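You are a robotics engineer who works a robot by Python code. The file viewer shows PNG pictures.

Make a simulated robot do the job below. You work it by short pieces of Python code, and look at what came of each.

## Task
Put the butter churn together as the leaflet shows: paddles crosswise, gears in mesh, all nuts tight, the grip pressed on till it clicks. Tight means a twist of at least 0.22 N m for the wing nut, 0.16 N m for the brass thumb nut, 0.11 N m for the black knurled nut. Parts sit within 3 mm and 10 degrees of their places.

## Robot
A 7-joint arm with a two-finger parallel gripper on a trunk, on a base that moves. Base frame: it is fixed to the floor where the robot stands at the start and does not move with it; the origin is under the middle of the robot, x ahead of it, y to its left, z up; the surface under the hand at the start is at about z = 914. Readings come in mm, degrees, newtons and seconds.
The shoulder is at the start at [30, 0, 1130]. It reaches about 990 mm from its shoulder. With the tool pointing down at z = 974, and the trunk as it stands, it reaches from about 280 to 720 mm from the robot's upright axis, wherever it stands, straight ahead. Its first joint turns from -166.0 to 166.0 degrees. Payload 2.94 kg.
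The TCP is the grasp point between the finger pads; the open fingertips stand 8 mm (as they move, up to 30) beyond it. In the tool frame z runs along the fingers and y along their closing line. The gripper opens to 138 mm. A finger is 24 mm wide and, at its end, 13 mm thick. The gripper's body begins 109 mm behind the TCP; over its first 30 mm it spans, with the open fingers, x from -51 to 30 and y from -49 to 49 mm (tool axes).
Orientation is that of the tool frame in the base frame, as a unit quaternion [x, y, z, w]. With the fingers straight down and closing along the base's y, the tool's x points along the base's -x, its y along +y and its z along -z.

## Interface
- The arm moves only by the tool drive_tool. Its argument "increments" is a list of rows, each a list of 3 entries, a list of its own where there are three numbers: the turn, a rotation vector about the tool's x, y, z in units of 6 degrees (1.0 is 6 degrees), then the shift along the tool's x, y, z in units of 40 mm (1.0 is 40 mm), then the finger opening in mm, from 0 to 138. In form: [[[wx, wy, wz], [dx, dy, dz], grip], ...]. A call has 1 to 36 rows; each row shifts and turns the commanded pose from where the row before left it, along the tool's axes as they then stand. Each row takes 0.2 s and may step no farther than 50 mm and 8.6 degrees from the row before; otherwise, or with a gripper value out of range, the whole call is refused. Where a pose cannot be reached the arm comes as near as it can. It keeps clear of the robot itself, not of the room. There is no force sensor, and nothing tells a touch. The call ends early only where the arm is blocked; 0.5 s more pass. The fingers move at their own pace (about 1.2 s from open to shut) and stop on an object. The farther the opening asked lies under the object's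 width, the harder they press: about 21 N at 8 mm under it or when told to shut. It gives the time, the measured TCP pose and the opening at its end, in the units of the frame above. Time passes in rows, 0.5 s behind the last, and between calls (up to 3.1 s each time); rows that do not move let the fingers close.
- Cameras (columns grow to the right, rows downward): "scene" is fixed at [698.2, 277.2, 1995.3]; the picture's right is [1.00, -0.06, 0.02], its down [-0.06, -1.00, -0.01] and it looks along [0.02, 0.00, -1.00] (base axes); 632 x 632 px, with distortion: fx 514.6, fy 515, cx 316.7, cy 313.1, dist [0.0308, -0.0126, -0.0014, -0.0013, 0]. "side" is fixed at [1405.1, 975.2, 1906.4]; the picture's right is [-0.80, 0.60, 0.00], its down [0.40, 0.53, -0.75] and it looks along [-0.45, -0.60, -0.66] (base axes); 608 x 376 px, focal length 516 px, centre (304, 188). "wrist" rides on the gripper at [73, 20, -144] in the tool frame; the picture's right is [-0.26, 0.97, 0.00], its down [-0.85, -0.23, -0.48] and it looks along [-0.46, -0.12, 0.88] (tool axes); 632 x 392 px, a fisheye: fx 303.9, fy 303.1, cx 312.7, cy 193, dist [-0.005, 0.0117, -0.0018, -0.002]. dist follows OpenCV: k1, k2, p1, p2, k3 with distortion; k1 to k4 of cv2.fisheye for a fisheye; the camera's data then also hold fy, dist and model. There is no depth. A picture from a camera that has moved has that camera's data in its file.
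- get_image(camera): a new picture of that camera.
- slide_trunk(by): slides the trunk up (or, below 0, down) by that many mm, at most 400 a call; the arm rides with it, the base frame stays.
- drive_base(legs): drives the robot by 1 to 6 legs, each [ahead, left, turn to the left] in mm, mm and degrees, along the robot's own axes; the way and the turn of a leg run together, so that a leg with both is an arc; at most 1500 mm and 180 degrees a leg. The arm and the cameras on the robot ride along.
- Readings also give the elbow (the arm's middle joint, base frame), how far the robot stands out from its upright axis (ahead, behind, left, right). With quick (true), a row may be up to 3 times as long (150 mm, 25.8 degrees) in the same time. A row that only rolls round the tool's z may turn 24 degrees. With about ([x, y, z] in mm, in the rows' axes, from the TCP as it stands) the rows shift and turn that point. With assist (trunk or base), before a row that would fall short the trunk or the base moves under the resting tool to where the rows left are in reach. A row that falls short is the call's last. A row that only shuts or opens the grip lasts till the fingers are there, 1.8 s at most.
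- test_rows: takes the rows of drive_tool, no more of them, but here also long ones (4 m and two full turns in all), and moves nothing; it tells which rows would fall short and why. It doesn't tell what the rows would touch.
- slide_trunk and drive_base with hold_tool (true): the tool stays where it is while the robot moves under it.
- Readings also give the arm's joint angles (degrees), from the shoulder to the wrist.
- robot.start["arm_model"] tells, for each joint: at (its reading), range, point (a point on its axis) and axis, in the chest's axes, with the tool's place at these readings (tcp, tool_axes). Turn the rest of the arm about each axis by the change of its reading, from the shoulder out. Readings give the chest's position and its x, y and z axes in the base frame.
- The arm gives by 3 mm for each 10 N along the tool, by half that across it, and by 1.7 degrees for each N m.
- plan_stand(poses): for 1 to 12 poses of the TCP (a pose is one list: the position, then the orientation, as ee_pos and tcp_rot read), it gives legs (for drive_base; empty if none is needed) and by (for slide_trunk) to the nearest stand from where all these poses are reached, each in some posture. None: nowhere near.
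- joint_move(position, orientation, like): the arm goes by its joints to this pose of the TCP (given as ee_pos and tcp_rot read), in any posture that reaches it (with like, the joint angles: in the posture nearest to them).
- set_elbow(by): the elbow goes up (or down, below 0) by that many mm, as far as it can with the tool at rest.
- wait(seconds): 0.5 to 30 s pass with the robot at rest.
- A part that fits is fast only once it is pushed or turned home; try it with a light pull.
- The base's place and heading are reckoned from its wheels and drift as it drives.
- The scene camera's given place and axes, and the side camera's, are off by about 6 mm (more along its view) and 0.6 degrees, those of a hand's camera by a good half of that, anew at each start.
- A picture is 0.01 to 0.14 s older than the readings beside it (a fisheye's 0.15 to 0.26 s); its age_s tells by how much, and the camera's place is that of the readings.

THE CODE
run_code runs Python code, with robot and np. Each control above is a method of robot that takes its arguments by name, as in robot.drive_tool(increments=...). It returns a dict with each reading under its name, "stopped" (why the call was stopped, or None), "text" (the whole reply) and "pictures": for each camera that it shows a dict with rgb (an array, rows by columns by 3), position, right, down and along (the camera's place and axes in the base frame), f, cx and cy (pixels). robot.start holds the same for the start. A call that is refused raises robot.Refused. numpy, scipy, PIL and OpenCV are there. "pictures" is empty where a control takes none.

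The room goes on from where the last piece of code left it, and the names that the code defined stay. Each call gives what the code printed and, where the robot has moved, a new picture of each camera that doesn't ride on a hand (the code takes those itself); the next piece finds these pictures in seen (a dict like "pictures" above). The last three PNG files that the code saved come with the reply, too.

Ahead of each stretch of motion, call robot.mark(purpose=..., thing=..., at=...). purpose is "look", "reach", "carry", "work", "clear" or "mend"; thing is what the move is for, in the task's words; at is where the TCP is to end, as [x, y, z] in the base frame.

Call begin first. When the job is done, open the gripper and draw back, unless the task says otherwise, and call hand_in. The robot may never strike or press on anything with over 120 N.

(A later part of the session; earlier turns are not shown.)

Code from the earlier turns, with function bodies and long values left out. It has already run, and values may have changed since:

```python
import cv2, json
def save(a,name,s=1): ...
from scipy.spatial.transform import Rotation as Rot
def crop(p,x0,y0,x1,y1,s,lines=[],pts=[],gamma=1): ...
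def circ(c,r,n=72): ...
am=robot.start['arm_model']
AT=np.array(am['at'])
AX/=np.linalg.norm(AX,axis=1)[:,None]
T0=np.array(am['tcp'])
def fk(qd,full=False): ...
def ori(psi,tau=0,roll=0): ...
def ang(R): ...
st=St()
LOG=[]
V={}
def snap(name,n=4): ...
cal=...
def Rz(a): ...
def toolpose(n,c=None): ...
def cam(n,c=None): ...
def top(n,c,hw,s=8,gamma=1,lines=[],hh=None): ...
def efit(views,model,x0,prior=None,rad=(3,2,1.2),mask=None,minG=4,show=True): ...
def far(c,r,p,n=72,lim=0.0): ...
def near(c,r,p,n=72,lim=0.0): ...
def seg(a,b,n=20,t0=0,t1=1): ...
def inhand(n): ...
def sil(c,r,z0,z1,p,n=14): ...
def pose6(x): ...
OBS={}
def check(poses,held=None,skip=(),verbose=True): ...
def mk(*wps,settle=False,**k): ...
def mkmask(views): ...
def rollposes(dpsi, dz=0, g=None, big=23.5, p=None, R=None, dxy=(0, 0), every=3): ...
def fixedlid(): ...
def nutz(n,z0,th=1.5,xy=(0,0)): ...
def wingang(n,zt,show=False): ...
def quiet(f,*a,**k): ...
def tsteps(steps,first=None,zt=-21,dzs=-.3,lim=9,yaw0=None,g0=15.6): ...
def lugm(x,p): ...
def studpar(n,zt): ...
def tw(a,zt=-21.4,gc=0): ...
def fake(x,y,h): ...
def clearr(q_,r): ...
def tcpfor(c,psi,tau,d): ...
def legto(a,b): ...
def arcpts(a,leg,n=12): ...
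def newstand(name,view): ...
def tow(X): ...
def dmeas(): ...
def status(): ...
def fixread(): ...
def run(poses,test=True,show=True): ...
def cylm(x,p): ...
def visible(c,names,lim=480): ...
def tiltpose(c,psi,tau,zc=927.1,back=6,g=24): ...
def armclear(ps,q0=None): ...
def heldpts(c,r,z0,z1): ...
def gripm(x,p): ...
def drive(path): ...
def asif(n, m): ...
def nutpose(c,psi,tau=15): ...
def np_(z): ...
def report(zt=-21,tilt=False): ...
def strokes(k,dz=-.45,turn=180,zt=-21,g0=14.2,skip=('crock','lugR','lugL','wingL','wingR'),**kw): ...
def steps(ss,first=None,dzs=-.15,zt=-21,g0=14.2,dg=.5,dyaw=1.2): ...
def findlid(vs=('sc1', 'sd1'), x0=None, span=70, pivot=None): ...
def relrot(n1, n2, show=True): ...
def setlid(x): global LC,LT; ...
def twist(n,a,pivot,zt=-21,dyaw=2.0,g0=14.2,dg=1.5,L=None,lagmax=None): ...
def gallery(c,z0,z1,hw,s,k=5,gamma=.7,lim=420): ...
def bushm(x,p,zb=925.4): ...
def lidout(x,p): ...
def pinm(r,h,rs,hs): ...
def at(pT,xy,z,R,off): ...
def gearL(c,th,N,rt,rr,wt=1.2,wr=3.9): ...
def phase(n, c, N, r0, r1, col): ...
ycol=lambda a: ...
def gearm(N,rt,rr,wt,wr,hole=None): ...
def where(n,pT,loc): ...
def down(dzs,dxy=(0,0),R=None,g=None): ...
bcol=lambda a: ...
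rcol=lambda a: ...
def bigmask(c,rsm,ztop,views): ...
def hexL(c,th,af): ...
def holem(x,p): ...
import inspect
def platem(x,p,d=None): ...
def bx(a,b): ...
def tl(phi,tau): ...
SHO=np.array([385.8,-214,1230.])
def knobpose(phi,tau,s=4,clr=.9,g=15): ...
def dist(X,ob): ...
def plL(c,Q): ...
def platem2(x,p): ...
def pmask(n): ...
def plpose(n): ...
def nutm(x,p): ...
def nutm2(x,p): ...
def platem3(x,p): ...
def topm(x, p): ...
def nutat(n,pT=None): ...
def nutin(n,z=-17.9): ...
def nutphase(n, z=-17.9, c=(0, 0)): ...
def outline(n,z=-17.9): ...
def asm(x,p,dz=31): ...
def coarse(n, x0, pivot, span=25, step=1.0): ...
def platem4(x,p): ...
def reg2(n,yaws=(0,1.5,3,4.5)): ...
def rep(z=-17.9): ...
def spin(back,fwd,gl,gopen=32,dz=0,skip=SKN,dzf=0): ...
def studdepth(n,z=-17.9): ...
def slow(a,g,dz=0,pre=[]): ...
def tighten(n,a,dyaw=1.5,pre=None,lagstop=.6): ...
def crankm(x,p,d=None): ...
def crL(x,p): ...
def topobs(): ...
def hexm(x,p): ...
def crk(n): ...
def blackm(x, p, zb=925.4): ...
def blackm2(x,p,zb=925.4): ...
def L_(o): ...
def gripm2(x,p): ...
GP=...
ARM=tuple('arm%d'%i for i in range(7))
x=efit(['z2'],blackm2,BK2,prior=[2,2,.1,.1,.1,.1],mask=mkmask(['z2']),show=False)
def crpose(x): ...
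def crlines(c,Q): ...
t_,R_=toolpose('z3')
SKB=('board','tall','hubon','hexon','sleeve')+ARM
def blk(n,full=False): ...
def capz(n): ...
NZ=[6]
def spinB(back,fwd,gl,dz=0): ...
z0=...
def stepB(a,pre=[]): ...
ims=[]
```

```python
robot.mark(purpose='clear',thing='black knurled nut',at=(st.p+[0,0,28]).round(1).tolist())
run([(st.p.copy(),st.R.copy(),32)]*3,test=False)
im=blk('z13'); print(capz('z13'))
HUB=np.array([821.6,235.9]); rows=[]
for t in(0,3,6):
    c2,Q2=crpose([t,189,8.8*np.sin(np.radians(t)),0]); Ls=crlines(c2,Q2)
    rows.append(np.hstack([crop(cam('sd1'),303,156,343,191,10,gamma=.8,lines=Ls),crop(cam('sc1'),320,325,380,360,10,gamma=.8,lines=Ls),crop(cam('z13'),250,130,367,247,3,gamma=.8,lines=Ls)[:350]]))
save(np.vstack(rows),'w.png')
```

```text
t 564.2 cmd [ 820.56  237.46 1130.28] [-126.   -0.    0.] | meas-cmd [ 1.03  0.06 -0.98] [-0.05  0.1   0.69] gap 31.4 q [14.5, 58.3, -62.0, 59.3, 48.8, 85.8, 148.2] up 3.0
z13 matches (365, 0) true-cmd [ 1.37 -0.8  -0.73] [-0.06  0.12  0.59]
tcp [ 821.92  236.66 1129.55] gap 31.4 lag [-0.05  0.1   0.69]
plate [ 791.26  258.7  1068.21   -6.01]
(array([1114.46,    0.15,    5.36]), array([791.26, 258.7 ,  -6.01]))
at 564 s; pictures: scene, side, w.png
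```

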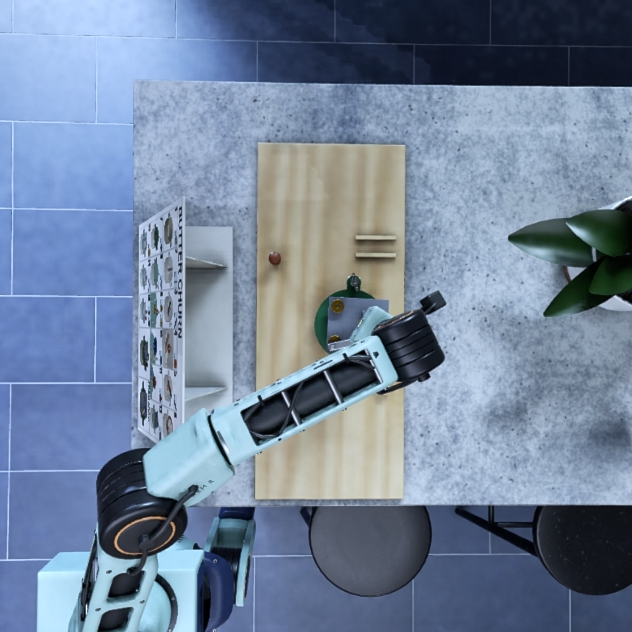

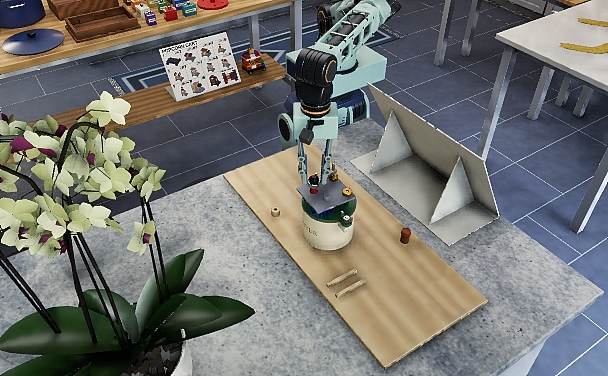

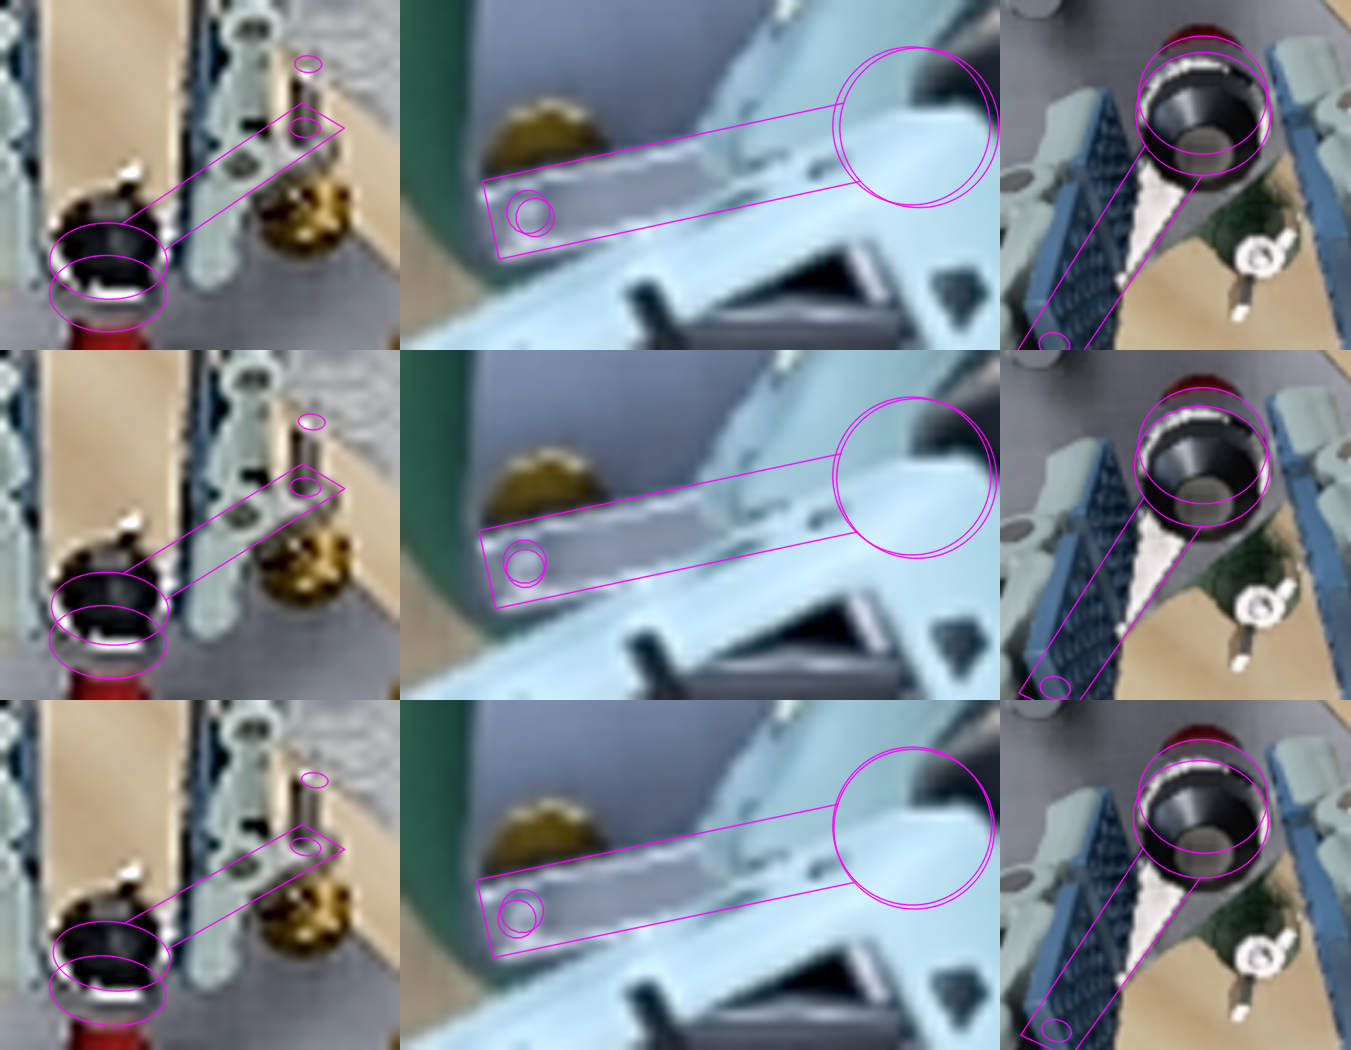

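```python
ims=[]
for n in('z7','z8','z9','z10','z11','z12','z13'):
    z=capz(n)[0][0]-.35-5-toolpose(n)[0][2]
    ims.append(top(inhand(n),[0,0,z],15,16,gamma=.45))
    print(n,'reading lag',V[n]['read']['joint angles'][6])
save(np.vstack([np.hstack(ims[:4]),np.hstack(ims[3:])]),'w.png')
# roll as read minus roll as ordered, for all rests at this height, free or gripping
for p_,R_,g_,r in LOG[-42:]:
    Rm=Rz(cal['stand'][st.stand][2])@Rot.from_quat(r['tcp_rot']).as_matrix()
    print(r['clock'],np.round(p_),'psi %.0f'%ang(R_)[0],'g',g_,'lag %.2f'%np.degrees(Rot.from_matrix(Rm@R_.T).as_rotvec())[2],'j7',r['joint angles'][6])
```

```text
z7 reading lag 133.3
z8 reading lag 133.8
z9 reading lag 132.8
z10 reading lag 132.9
z11 reading lag 140.5
z12 reading lag 148.0
z13 reading lag 148.2
422.2 [ 757.  231. 1100.] psi -127 g 22.0 lag -0.21 j7 149.3
429.7 [ 757.  231. 1100.] psi -112 g 22.0 lag -0.10 j7 135.6
436.5 [ 757.  231. 1100.] psi -127 g 22.0 lag -0.11 j7 149.2
443.3 [ 757.  231. 1100.] psi -82 g 22.0 lag 0.18 j7 108.0
444.7 [ 757.  231. 1100.] psi -90 g 0 lag 0.40 j7 115.2
445.6 [ 757.  231. 1100.] psi -98 g 0 lag 0.37 j7 121.8
446.5 [ 757.  231. 1100.] psi -106 g 0 lag 0.96 j7 128.8
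447.4 [ 757.  231. 1100.] psi -114 g 0 lag 0.66 j7 136.5
448.2 [ 757.  231. 1100.] psi -114 g 32 lag 0.24 j7 137.0
452.0 [695. 416. 982.] psi 0 g 36 lag -0.16 j7 55.4
454.0 [695. 416. 958.] psi 0 g 0 lag 0.30 j7 55.0
457.5 [ 764.  294. 1114.] psi 95 g 0 lag 0.10 j7 -51.5
459.2 [ 764.  294. 1102.] psi 95 g 0 lag 0.02 j7 -51.8
461.5 [ 764.  294. 1102.] psi -115 g 0 lag 0.32 j7 144.5
469.1 [ 764.  294. 1100.] psi -115 g 22.0 lag -0.09 j7 144.8
476.4 [ 764.  294. 1100.] psi -115 g 22.0 lag 0.32 j7 144.5
483.7 [ 764.  294. 1100.] psi -115 g 22.0 lag 0.00 j7 144.4
491.2 [ 764.  294. 1100.] psi -115 g 22.0 lag 0.32 j7 144.4
498.3 [ 764.  294. 1100.] psi -85 g 21.8 lag 0.18 j7 115.8
499.0 [ 764.  295. 1100.] psi -85 g 0 lag 0.18 j7 115.8
499.9 [ 764.  295. 1100.] psi -93 g 0 lag 0.48 j7 123.5
500.8 [ 764.  295. 1100.] psi -101 g 0 lag 0.93 j7 130.6
501.8 [ 764.  295. 1100.] psi -101 g 32 lag 0.52 j7 131.2
507.5 [677. 313. 979.] psi 91 g 26 lag 0.26 j7 -43.1
509.5 [677. 313. 958.] psi 91 g 0 lag 0.26 j7 -43.3
513.6 [ 792.  227. 1131.] psi -161 g 0 lag 0.27 j7 -152.9
514.9 [ 792.  227. 1125.] psi -161 g 0 lag 0.27 j7 -152.9
516.2 [ 792.  227. 1117.] psi -161 g 0 lag 0.27 j7 -152.9
516.9 [ 792.  227. 1117.] psi -161 g 26 lag 0.27 j7 -153.1
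519.4 [701. 124. 982.] psi -170 g 36 lag 0.28 j7 -146.7
521.4 [700. 124. 958.] psi -170 g 0 lag 0.28 j7 -146.8
523.9 [ 821.  237. 1143.] psi -170 g 0 lag 0.28 j7 -146.3
525.4 [ 820.  238. 1136.] psi -170 g 0 lag 0.28 j7 -146.1
526.7 [ 821.  237. 1131.] psi -170 g 0 lag 0.40 j7 -146.2
530.0 [ 821.  237. 1131.] psi -110 g 0 lag 0.28 j7 133.8
537.6 [ 821.  237. 1132.] psi -110 g 21.4 lag 0.28 j7 133.3
545.7 [ 821.  237. 1131.] psi -110 g 21.4 lag 0.12 j7 133.8
553.3 [ 821.  237. 1131.] psi -110 g 21.4 lag 0.44 j7 132.8
560.9 [ 821.  237. 1130.] psi -110 g 21.4 lag 0.53 j7 132.9
562.3 [ 821.  237. 1130.] psi -118 g 0 lag 0.75 j7 140.5
563.2 [ 821.  237. 1130.] psi -126 g 0 lag 0.84 j7 148.0
564.2 [ 821.  237. 1130.] psi -126 g 32 lag 0.69 j7 148.2
at 564 s; pictures: w.png
```

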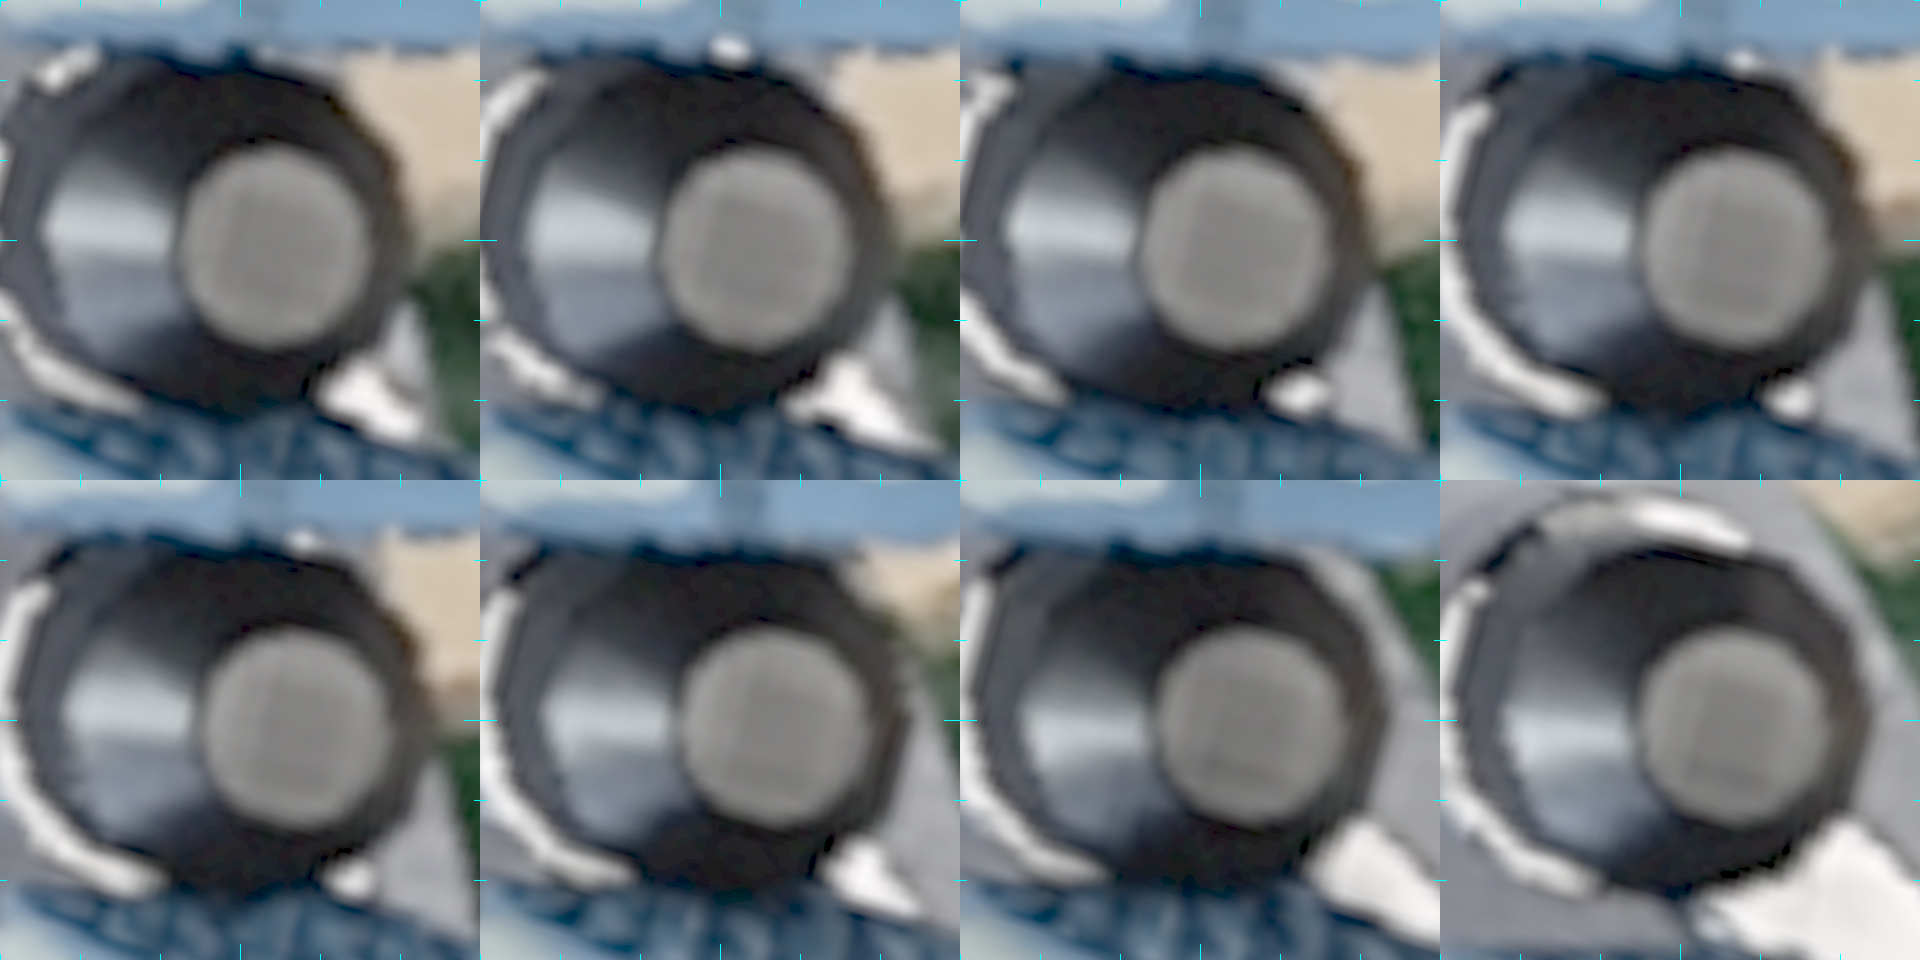

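```python
robot.mark(purpose='work',thing='black knurled nut',at=st.p.round(1).tolist())
b=rollposes(45,0,32); check(b,skip=SKB); pre=b+[(b[-1][0],b[-1][1],32),(b[-1][0],b[-1][1],0)]; run(pre,show=False)
ims=[]; ims2=[]
for k in range(3):
    im,lag,xp=stepB(8); ims.append(im); n='z%d'%NZ[0]; ims2.append(top(inhand(n),[0,0,-20.5],15,16,gamma=.45))
    if lag>1.15 or xp[2]<-7.2: break
save(np.vstack(ims[-2:]),'w2.png'); save(np.hstack(ims2),'w.png')
```

```text
clearance: knobon 24.2@1, cpin 26.1@2, nutR 29.0@1, plateon 33.0@1, pc3 33.0@1, pc1 35.9@1 of 2
z13 matches (387, 0) true-cmd [ 0.99 -1.26 -0.42] [-0.26  0.31  1.16]
tcp [ 821.54  236.2  1129.86] gap 23.7 lag [-0.25  0.24  1.02]
plate [ 791.32  259.   1068.2    -6.25]
z13 psi -89 [1113.69    0.33    5.44] [791.32 259.    -6.25] lag 1.16 j7 112.8
at 567 s; pictures: scene, side, w2.png, w.png
```

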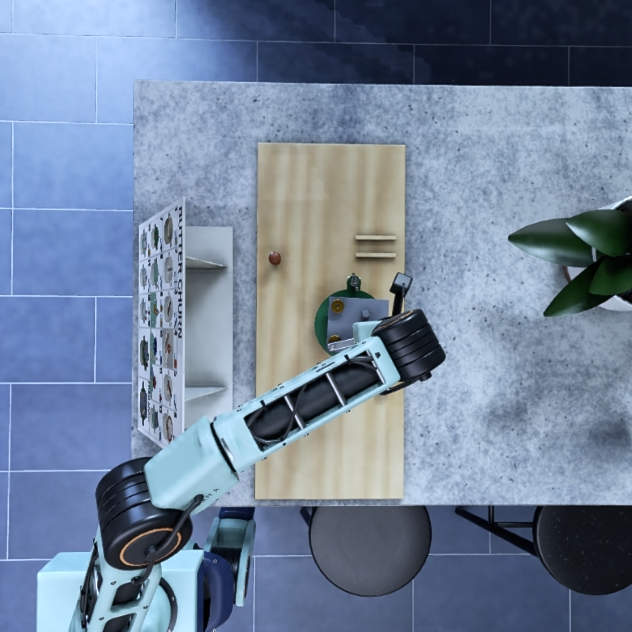

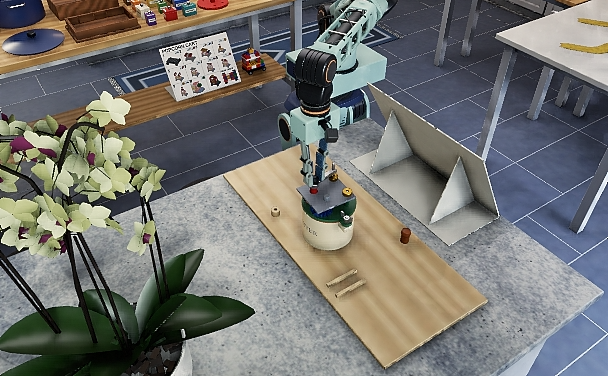

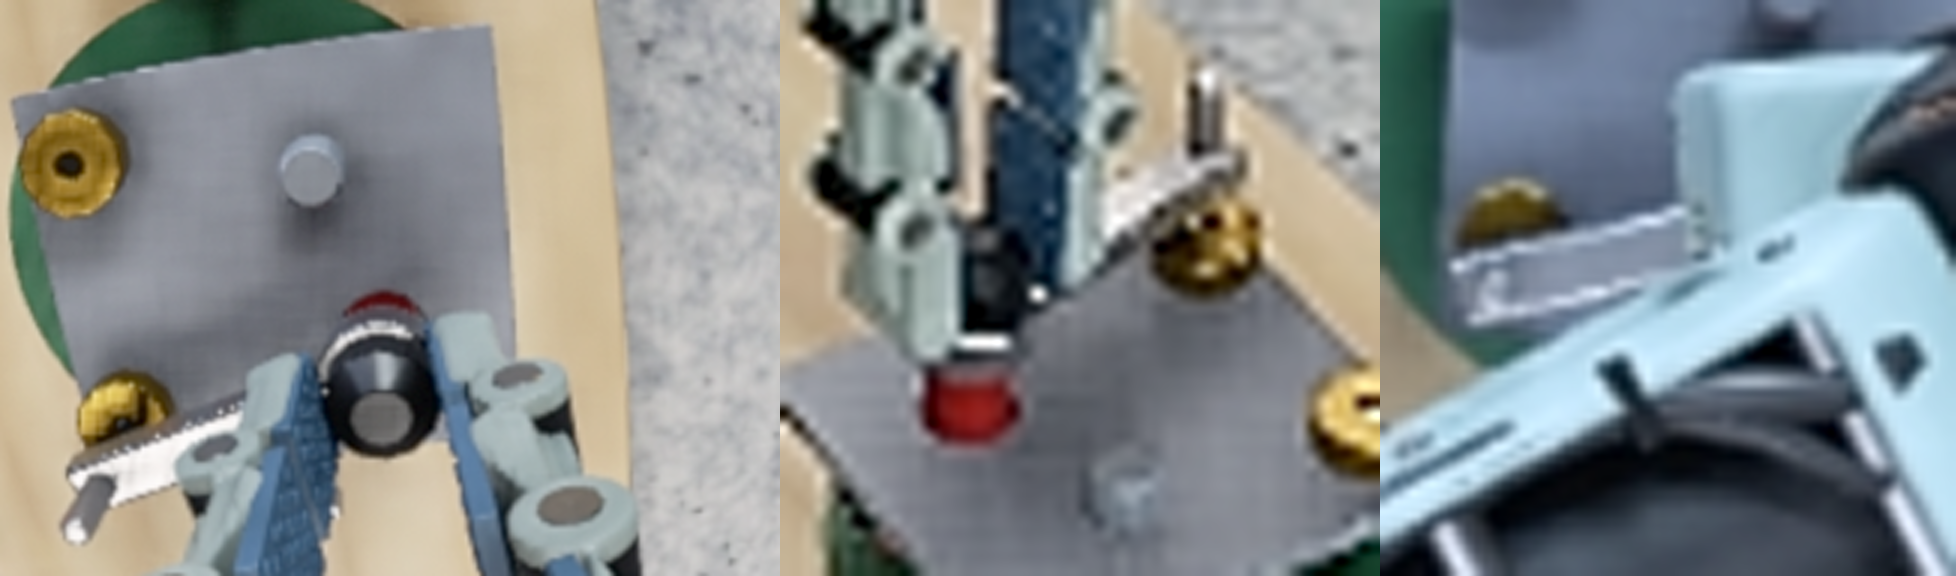

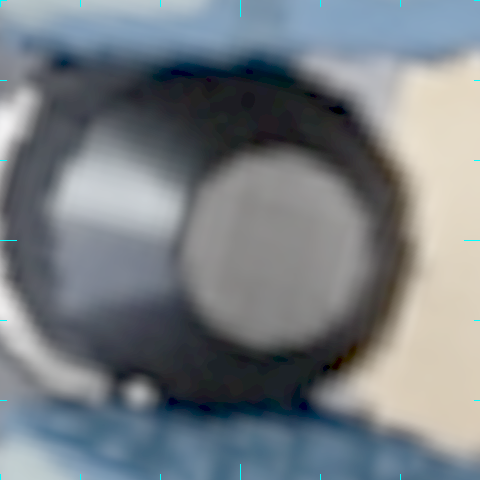

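```python
im,lag,xp=stepB(7); a=top(inhand('z%d'%NZ[0]),[0,0,-20.5],15,16,gamma=.45)
robot.mark(purpose='clear',thing='black knurled nut',at=(st.p+[0,0,28]).round(1).tolist())
run([(st.p.copy(),st.R.copy(),32)]*3,test=False)
im2=blk('z20'); print(capz('z20'))
save(np.hstack([ims2[-1],a,top(inhand('z20'),[0,0,-20.5],15,16,gamma=.45)]),'w.png'); save(im2,'w2.png')
```

```text
z14 matches (380, 0) true-cmd [ 1.   -0.94 -0.32] [-0.3   0.14  1.21]
tcp [ 821.56  236.52 1129.95] gap 24.2 lag [-0.32  0.18  0.8 ]
plate [ 791.55  258.99 1068.21   -6.06]
z14 psi -96 [1114.09    0.43    5.42] [791.55 258.99  -6.06] lag 1.21 j7 119.6
t 568.2 cmd [ 820.56  237.46 1130.28] [-96.  -0.   0.] | meas-cmd [ 1.03 -1.34 -1.28] [-0.32  0.18  0.8 ] gap 32.1 q [16.0, 56.7, -57.5, 59.1, 45.0, 84.4, 119.6] up 3.0
z20 matches (386, 0) true-cmd [ 1.91 -1.28 -1.08] [-0.24  0.27  0.69]
tcp [ 822.46  236.18 1129.19] gap 32.1 lag [-0.32  0.18  0.8 ]
plate [ 791.34  258.89 1068.22   -6.14]
(array([1114.04,    0.4 ,    5.45]), array([791.34, 258.89,  -6.14]))
at 568 s; pictures: scene, side, w.png, w2.png
```

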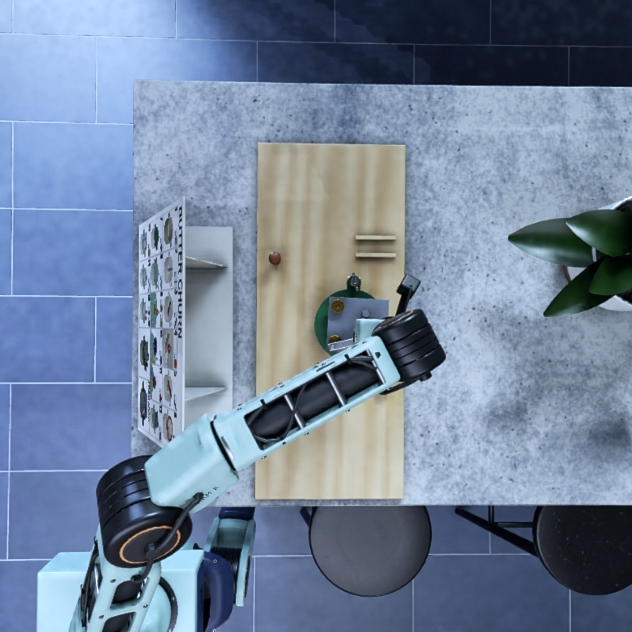

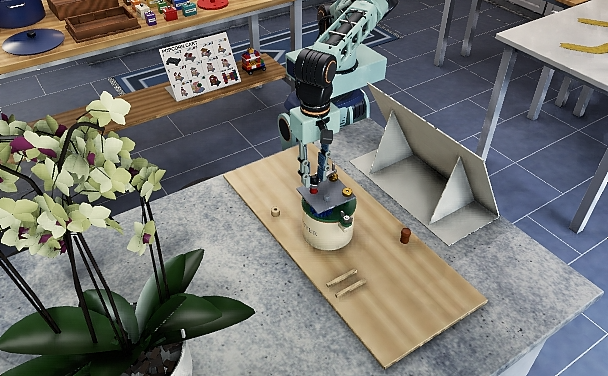

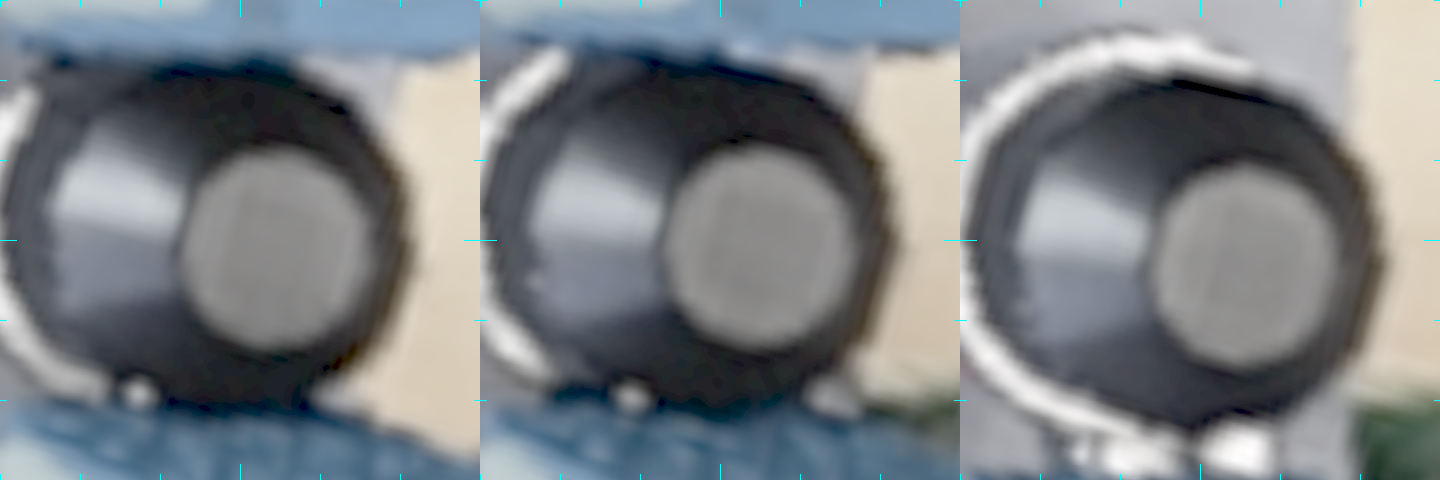

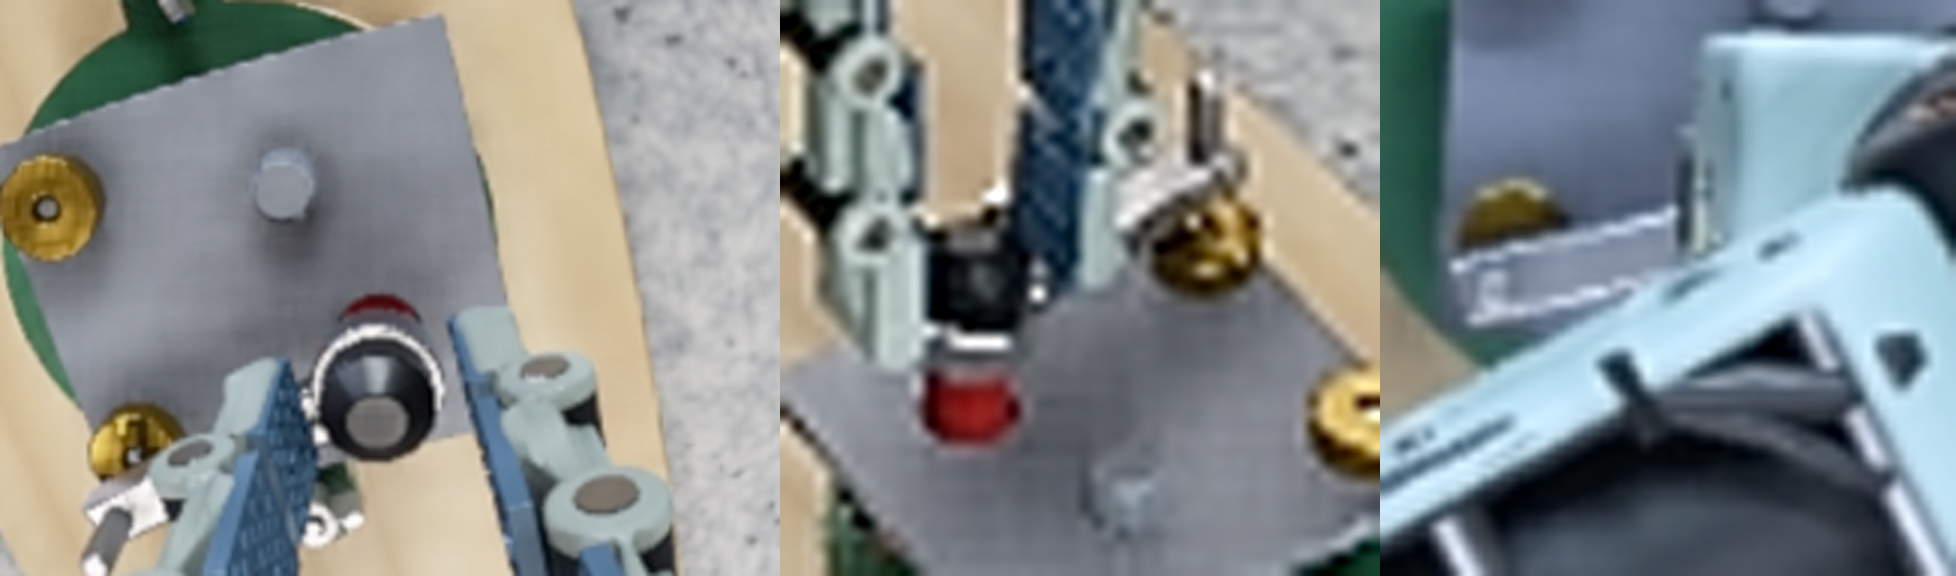

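```python
def crm(x,p):
    # x: hub x,y,z(underside), yaw, tilt, roll
    c,Q=pose6(x); pl=dict(position=Q.T@(p['position']-c)); w=6.9; ha=10.4; Lp=70.4
    out=sil([Lp,0],3.9,ha+3,28,pl,10)+[circ([Lp,0,30.4],2.9,16)]
    for s in(1,-1): out.append(seg([20,s*w,(4.3 if s*pl['position'][1]>w else ha-.4)],[76,s*w,(4.3 if s*pl['position'][1]>w else ha-.4)],24))
    out.append(near(np.array([0,0,ha-.3]),13.7,pl,48,.0))
    return [(l[0]@Q.T+c,l[1]) if isinstance(l,tuple) else l@Q.T+c for l in out]
vs=['z13','z14','z20','sc1','sd1']
XC=efit(vs,crm,[821.6,236,1086.8,189,4.5,0],prior=[1,1,.7,3,3,2],mask=mkmask(vs),show=False); print(XC)
c2,Q2=pose6(XC); PT=c2+Q2@[70.4,0,30.4]; print('pin top',PT,'axis',Q2[:,2])
save(np.hstack([crop(cam('z13'),195,120,345,235,6,gamma=.8,lines=L_(crm(XC,cam('z13'))))[:690],crop(cam('sd1'),303,156,343,191,20,gamma=.8,lines=L_(crm(XC,cam('sd1'))))[:690]]),'w.png')
```

```text
[ 822.4   235.47 1086.83  189.64    5.18   -0.23]
pin top [ 750.59  223.15 1110.75] axis [-0.09 -0.02  1.  ]
at 568 s; pictures: w.png
```

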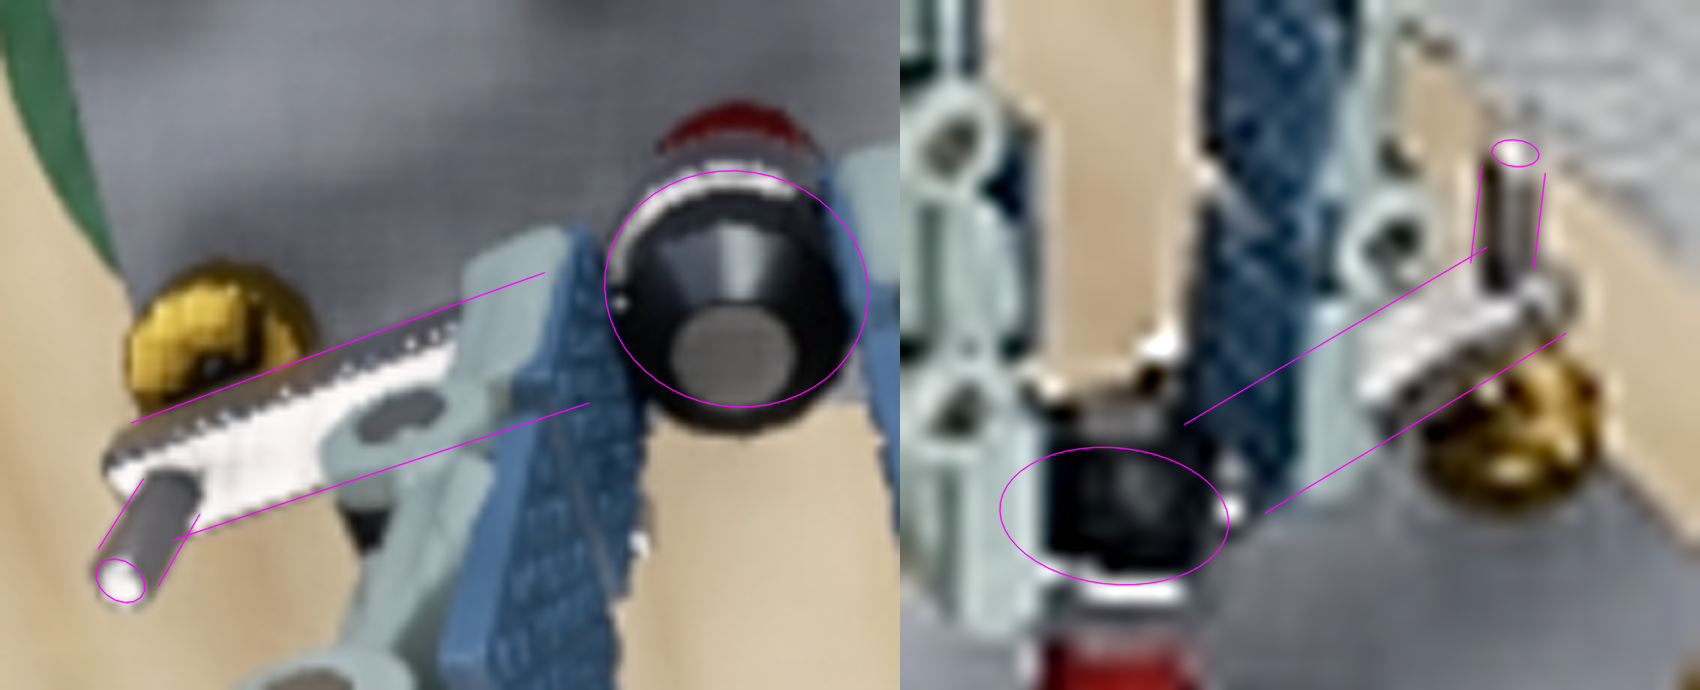

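```python
HUB=np.array([821.9,235.7]); CPIN=PT[:2].copy()
OBS.update(hubon=(*HUB,14,1097.5),cpin=(*CPIN,5,1111.5),tall=(*HUB,11.8,1114),hexon=(*HUB,8,1096))
for i,s in enumerate(np.linspace(.25,1.05,7)): OBS['arm%d'%i]=(*(HUB+s*(CPIN-HUB)),7,1096.3-5.5*s)
pN=np.r_[GP[:2],969.]; RN=ori(-50); off=np.array([1.1,-1.3,-.6])
W=[(st.p+[0,0,26],ori(-93),32),([765,295,1150],ori(-80),32),([690,368,1105],ori(-64),40),([654,398,1050],ori(-54),40),(pN-off+[0,0,32],RN,40)]
ps=mk(*W,settle=True); ps+=[ps[-1]]; cl=check(ps,skip=('board',)+ARM+('hubon','hexon')); print([int(np.linalg.norm(p_-272*R_[:,2]-SHO)) for p_,R_,g in ps]); assert armclear(ps)>100 and cl>2
robot.mark(purpose='reach',thing='grip',at=pN.round(1).tolist())
run(ps)
snap('g1'); reg2('g1',(0,)); t_,R_=toolpose('g1'); fixedlid()
def gripm3(x,p,zb=925.4):
    return [near([x[0],x[1],zb+.3],10.7,p,48,.2),far(np.array([x[0],x[1],zb+30.1]),12.55,p,48,-.3)]
x=efit(['g1'],gripm3,GP[:2],prior=[2,2],mask=mkmask(['g1'])); print(x,t_)
save(np.hstack([crop(cam('g1'),220,70,420,270,4,gamma=.7,lines=L_(gripm3(x,cam('g1')))),crop(cam('sd1'),296,152,360,216,12,gamma=.8)[:800].repeat(1,0) if False else cv2.resize(crop(cam('sd1'),296,152,360,216,12,gamma=.8),(800,800))]),'w.png')
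```

```text
clearance: tall 2.8@1, grip 10.7@10, sleeve 22.0@1, nutL 25.5@4, cpin 25.6@2, lsup 26.3@10 of 12
[655, 658, 663, 664, 668, 672, 673, 672, 672, 672, 672, 672]
Traceback (most recent call last):
  File "code251", line 7, in <module>
    ps=mk(*W,settle=True); ps+=[ps[-1]]; cl=check(ps,skip=('board',)+ARM+('hubon','hexon')); print([int(np.linalg.norm(p_-272*R_[:,2]-SHO)) for p_,R_,g in ps]); assert armclear(ps)>100 and cl>2
                                                                                                                                                                        ~~~~~~~~^^^^
  File "code118", line 9, in armclear
    q_=ik(p_,R_,q_); m=min(m,clear(q_).min()); pts,_=armpts(q_); dm=max(dm,np.linalg.norm(pts[1]-pts[5]))
  File "code50", line 6, in ik
    a,B,pts,ax=fk(q_,True); e=np.r_[pt-a,300*Rot.from_matrix(Rt_@B.T).as_rotvec()]
               ~~^^^^^^^^^
  File "code5", line 8, in fk
    pts.append(R@PT[i]+t); axs.append(R@AX[i])
               ~^~~~~~
ValueError: matmul: Input operand 1 does not have enough dimensions (has 0, gufunc core with signature (n?,k),(k,m?)->(n?,m?) requires 1)
at 568 s; pictures: none, as the robot has not moved
```

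```python
PINT=PT.copy()
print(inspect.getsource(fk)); print(type(am), list(am.keys()) if isinstance(am,dict) else len(am)); print(str(am)[:700]); print(np.shape(AX),np.shape(AT),T0)
```

```text
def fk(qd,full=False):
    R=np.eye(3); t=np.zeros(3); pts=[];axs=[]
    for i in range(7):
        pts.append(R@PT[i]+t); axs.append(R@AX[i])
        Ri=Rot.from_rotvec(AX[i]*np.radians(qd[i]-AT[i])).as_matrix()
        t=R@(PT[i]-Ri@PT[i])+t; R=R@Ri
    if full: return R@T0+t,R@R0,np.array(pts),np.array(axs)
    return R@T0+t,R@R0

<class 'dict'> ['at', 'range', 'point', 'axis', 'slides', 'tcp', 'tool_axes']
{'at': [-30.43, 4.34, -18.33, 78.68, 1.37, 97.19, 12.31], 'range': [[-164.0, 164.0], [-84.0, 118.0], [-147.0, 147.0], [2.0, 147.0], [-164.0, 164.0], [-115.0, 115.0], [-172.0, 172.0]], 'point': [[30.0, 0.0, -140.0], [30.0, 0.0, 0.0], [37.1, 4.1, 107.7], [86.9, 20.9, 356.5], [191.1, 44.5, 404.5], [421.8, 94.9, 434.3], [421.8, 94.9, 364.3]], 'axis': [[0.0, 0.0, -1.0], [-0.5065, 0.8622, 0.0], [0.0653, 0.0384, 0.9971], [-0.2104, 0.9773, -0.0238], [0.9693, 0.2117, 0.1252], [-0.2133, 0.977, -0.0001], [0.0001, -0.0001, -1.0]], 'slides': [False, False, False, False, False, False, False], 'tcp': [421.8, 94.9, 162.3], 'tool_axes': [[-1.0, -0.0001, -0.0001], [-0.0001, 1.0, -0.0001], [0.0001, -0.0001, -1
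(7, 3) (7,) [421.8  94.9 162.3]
at 568 s; pictures: none, as the robot has not moved
```

```python
PT=np.array(am['point'],float)
r=st.last; a_,B_=fk(r['joint angles']); print(np.array(r['chest axes']).T@a_+r['chest position'],st.p)
assert armclear(ps)>100 and cl>2
robot.mark(purpose='reach',thing='grip',at=pN.round(1).tolist())
run(ps)
snap('g1'); reg2('g1',(0,)); t_,R_=toolpose('g1'); fixedlid()
def gripm3(x,p,zb=925.4):
    return [near([x[0],x[1],zb+.3],10.7,p,48,.2),far(np.array([x[0],x[1],zb+30.1]),12.55,p,48,-.3)]
x=efit(['g1'],gripm3,GP[:2],prior=[2,2],mask=mkmask(['g1'])); print(x,t_)
save(np.hstack([crop(cam('g1'),220,70,420,270,4,gamma=.7,lines=L_(gripm3(x,cam('g1')))),cv2.resize(crop(cam('sd1'),296,152,360,216,12,gamma=.8),(800,800))]),'w.png')
```

```text
[ 822.85  237.09 1127.5 ] [ 820.56  237.46 1130.28]
arm axis to leaflet 132.0 max reach 673 end q [  2.  68. -47.  51.  44.  75.  99.]
t 570.7 cmd [ 651.16  402.03 1001.6 ] [-50.  -0.   0.] | meas-cmd [ 0.12 -1.93  0.3 ] [0.15 0.06 0.38] gap 39.8 q [2.4, 67.6, -45.5, 52.0, 43.5, 74.0, 98.4] up 3.0
g1 cam in cmd tool [  78.35   15.79 -144.8 ]
g1 matches (142, 0) true-cmd [-0.42 -3.28 -0.27] [-0.02  0.06  0.35]
scene noise 1.118805522827024
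side noise 1.081885856915252
  v0 c0 n21 med 0.14 mad 0.15;  v0 c1 n18 med 0.28 mad 0.28;
fit [652.37 401.26] +- [0.05 0.06]
[652.37 401.26] [ 650.74  398.75 1001.33]
at 571 s; pictures: scene, side, w.png
```

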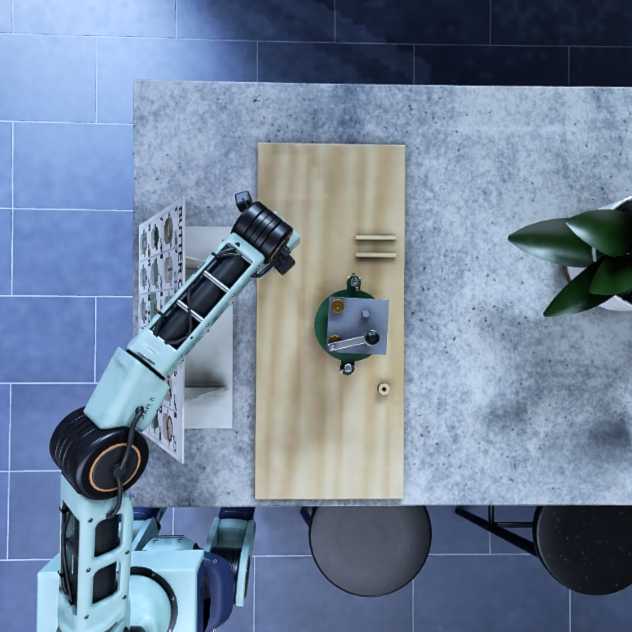

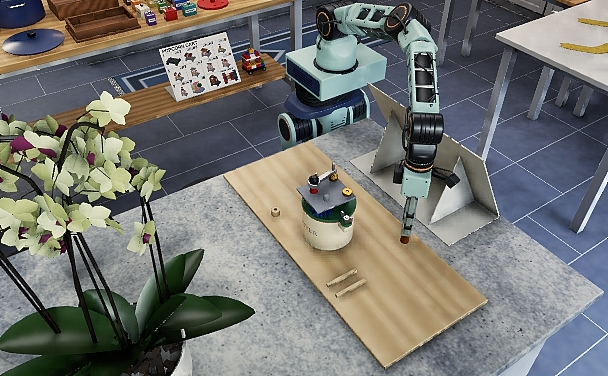

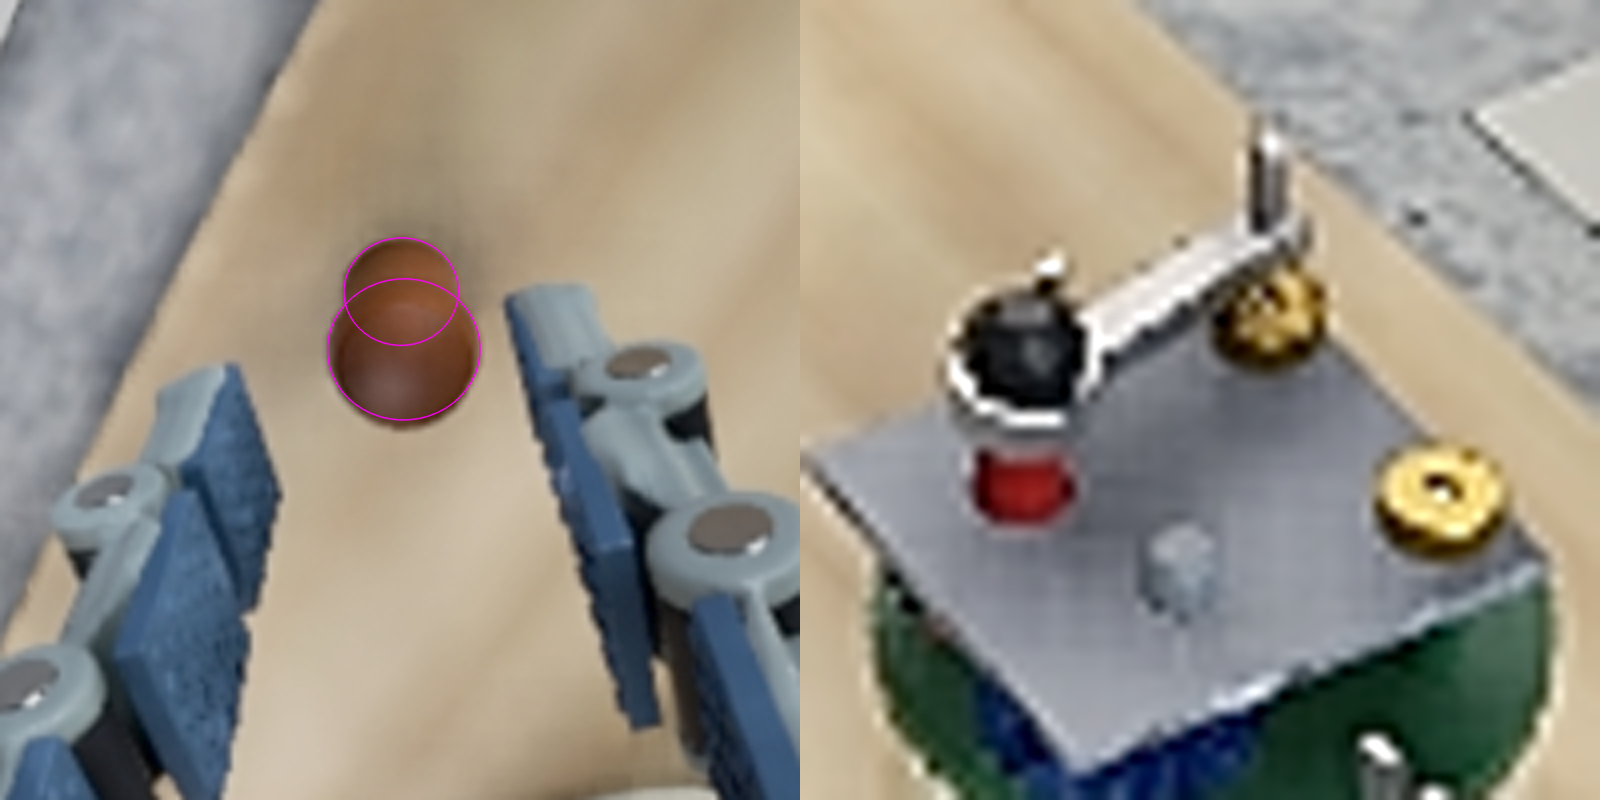

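```python
pc=st.p+[1.55,2.35,-32.3]; R_=st.R.copy()
ps=[(pc+[0,0,26],R_,40),(pc+[0,0,15],R_,40),(pc+[0,0,5],R_,40),(pc,R_,40),(pc,R_,40),(pc,R_,0),(pc,R_,0)]
check(ps,skip=('grip',)); armclear(ps[3:4]); run(ps)
snap('g2'); reg2('g2',(0,)); t_,R_=toolpose('g2')
def grip6(x,p):
    c,Q=pose6(x); pl=dict(position=Q.T@(p['position']-c))
    o=[near(np.array([0,0,.3]),10.7,pl,48,.2),far(np.array([0,0,35.3]),GR_,pl,48,.35)]+sil([0,0],10.85,3,17,pl,10)
    return [(l[0]@Q.T+c,l[1]) if isinstance(l,tuple) else l@Q.T+c for l in o]
GR_=11.
x=efit(['g2'],lambda x,p:[near(np.array([x[0],x[1],925.7]),10.7,p,48,.2)],[652.3,401.2],prior=[2,2],mask=mkmask(['g2'])); print(x,t_)
gT=R_.T@(np.r_[x[:2],925.45]-t_); print(gT)
save(crop(cam('g2'),250,100,390,240,6,gamma=.7,lines=L_(gripm3(x,cam('g2')))),'w.png')
```

```text
clearance: board 14.0@4, lsup 25.0@4, lsup2 50.9@4, leaflet 72.8@1, wingL 83.1@4, pc0 84.2@4 of 7
arm axis to leaflet 117.0 max reach 673 end q [  3.  71. -45.  50.  44.  72.  99.]
t 572.8 cmd [652.71 404.38 969.3 ] [-50.  -0.   0.] | meas-cmd [-1.23 -1.78 -1.8 ] [0.15 0.06 0.38] gap 25.3 q [3.2, 70.5, -44.3, 51.1, 44.1, 71.6, 98.5] up 3.0
g2 cam in cmd tool [  79.44   15.34 -143.5 ]
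g2 matches (79, 0) true-cmd [ 0.1  -2.44 -1.15] [-0.    0.08  0.2 ]
  v0 c0 n16 med 0.05 mad 0.14;
fit [653.06 402.  ] +- [0.07 0.07]
[653.06 402.  ] [652.81 401.94 968.15]
[-0.16  0.27 42.7 ]
at 573 s; pictures: scene, side, w.png
```

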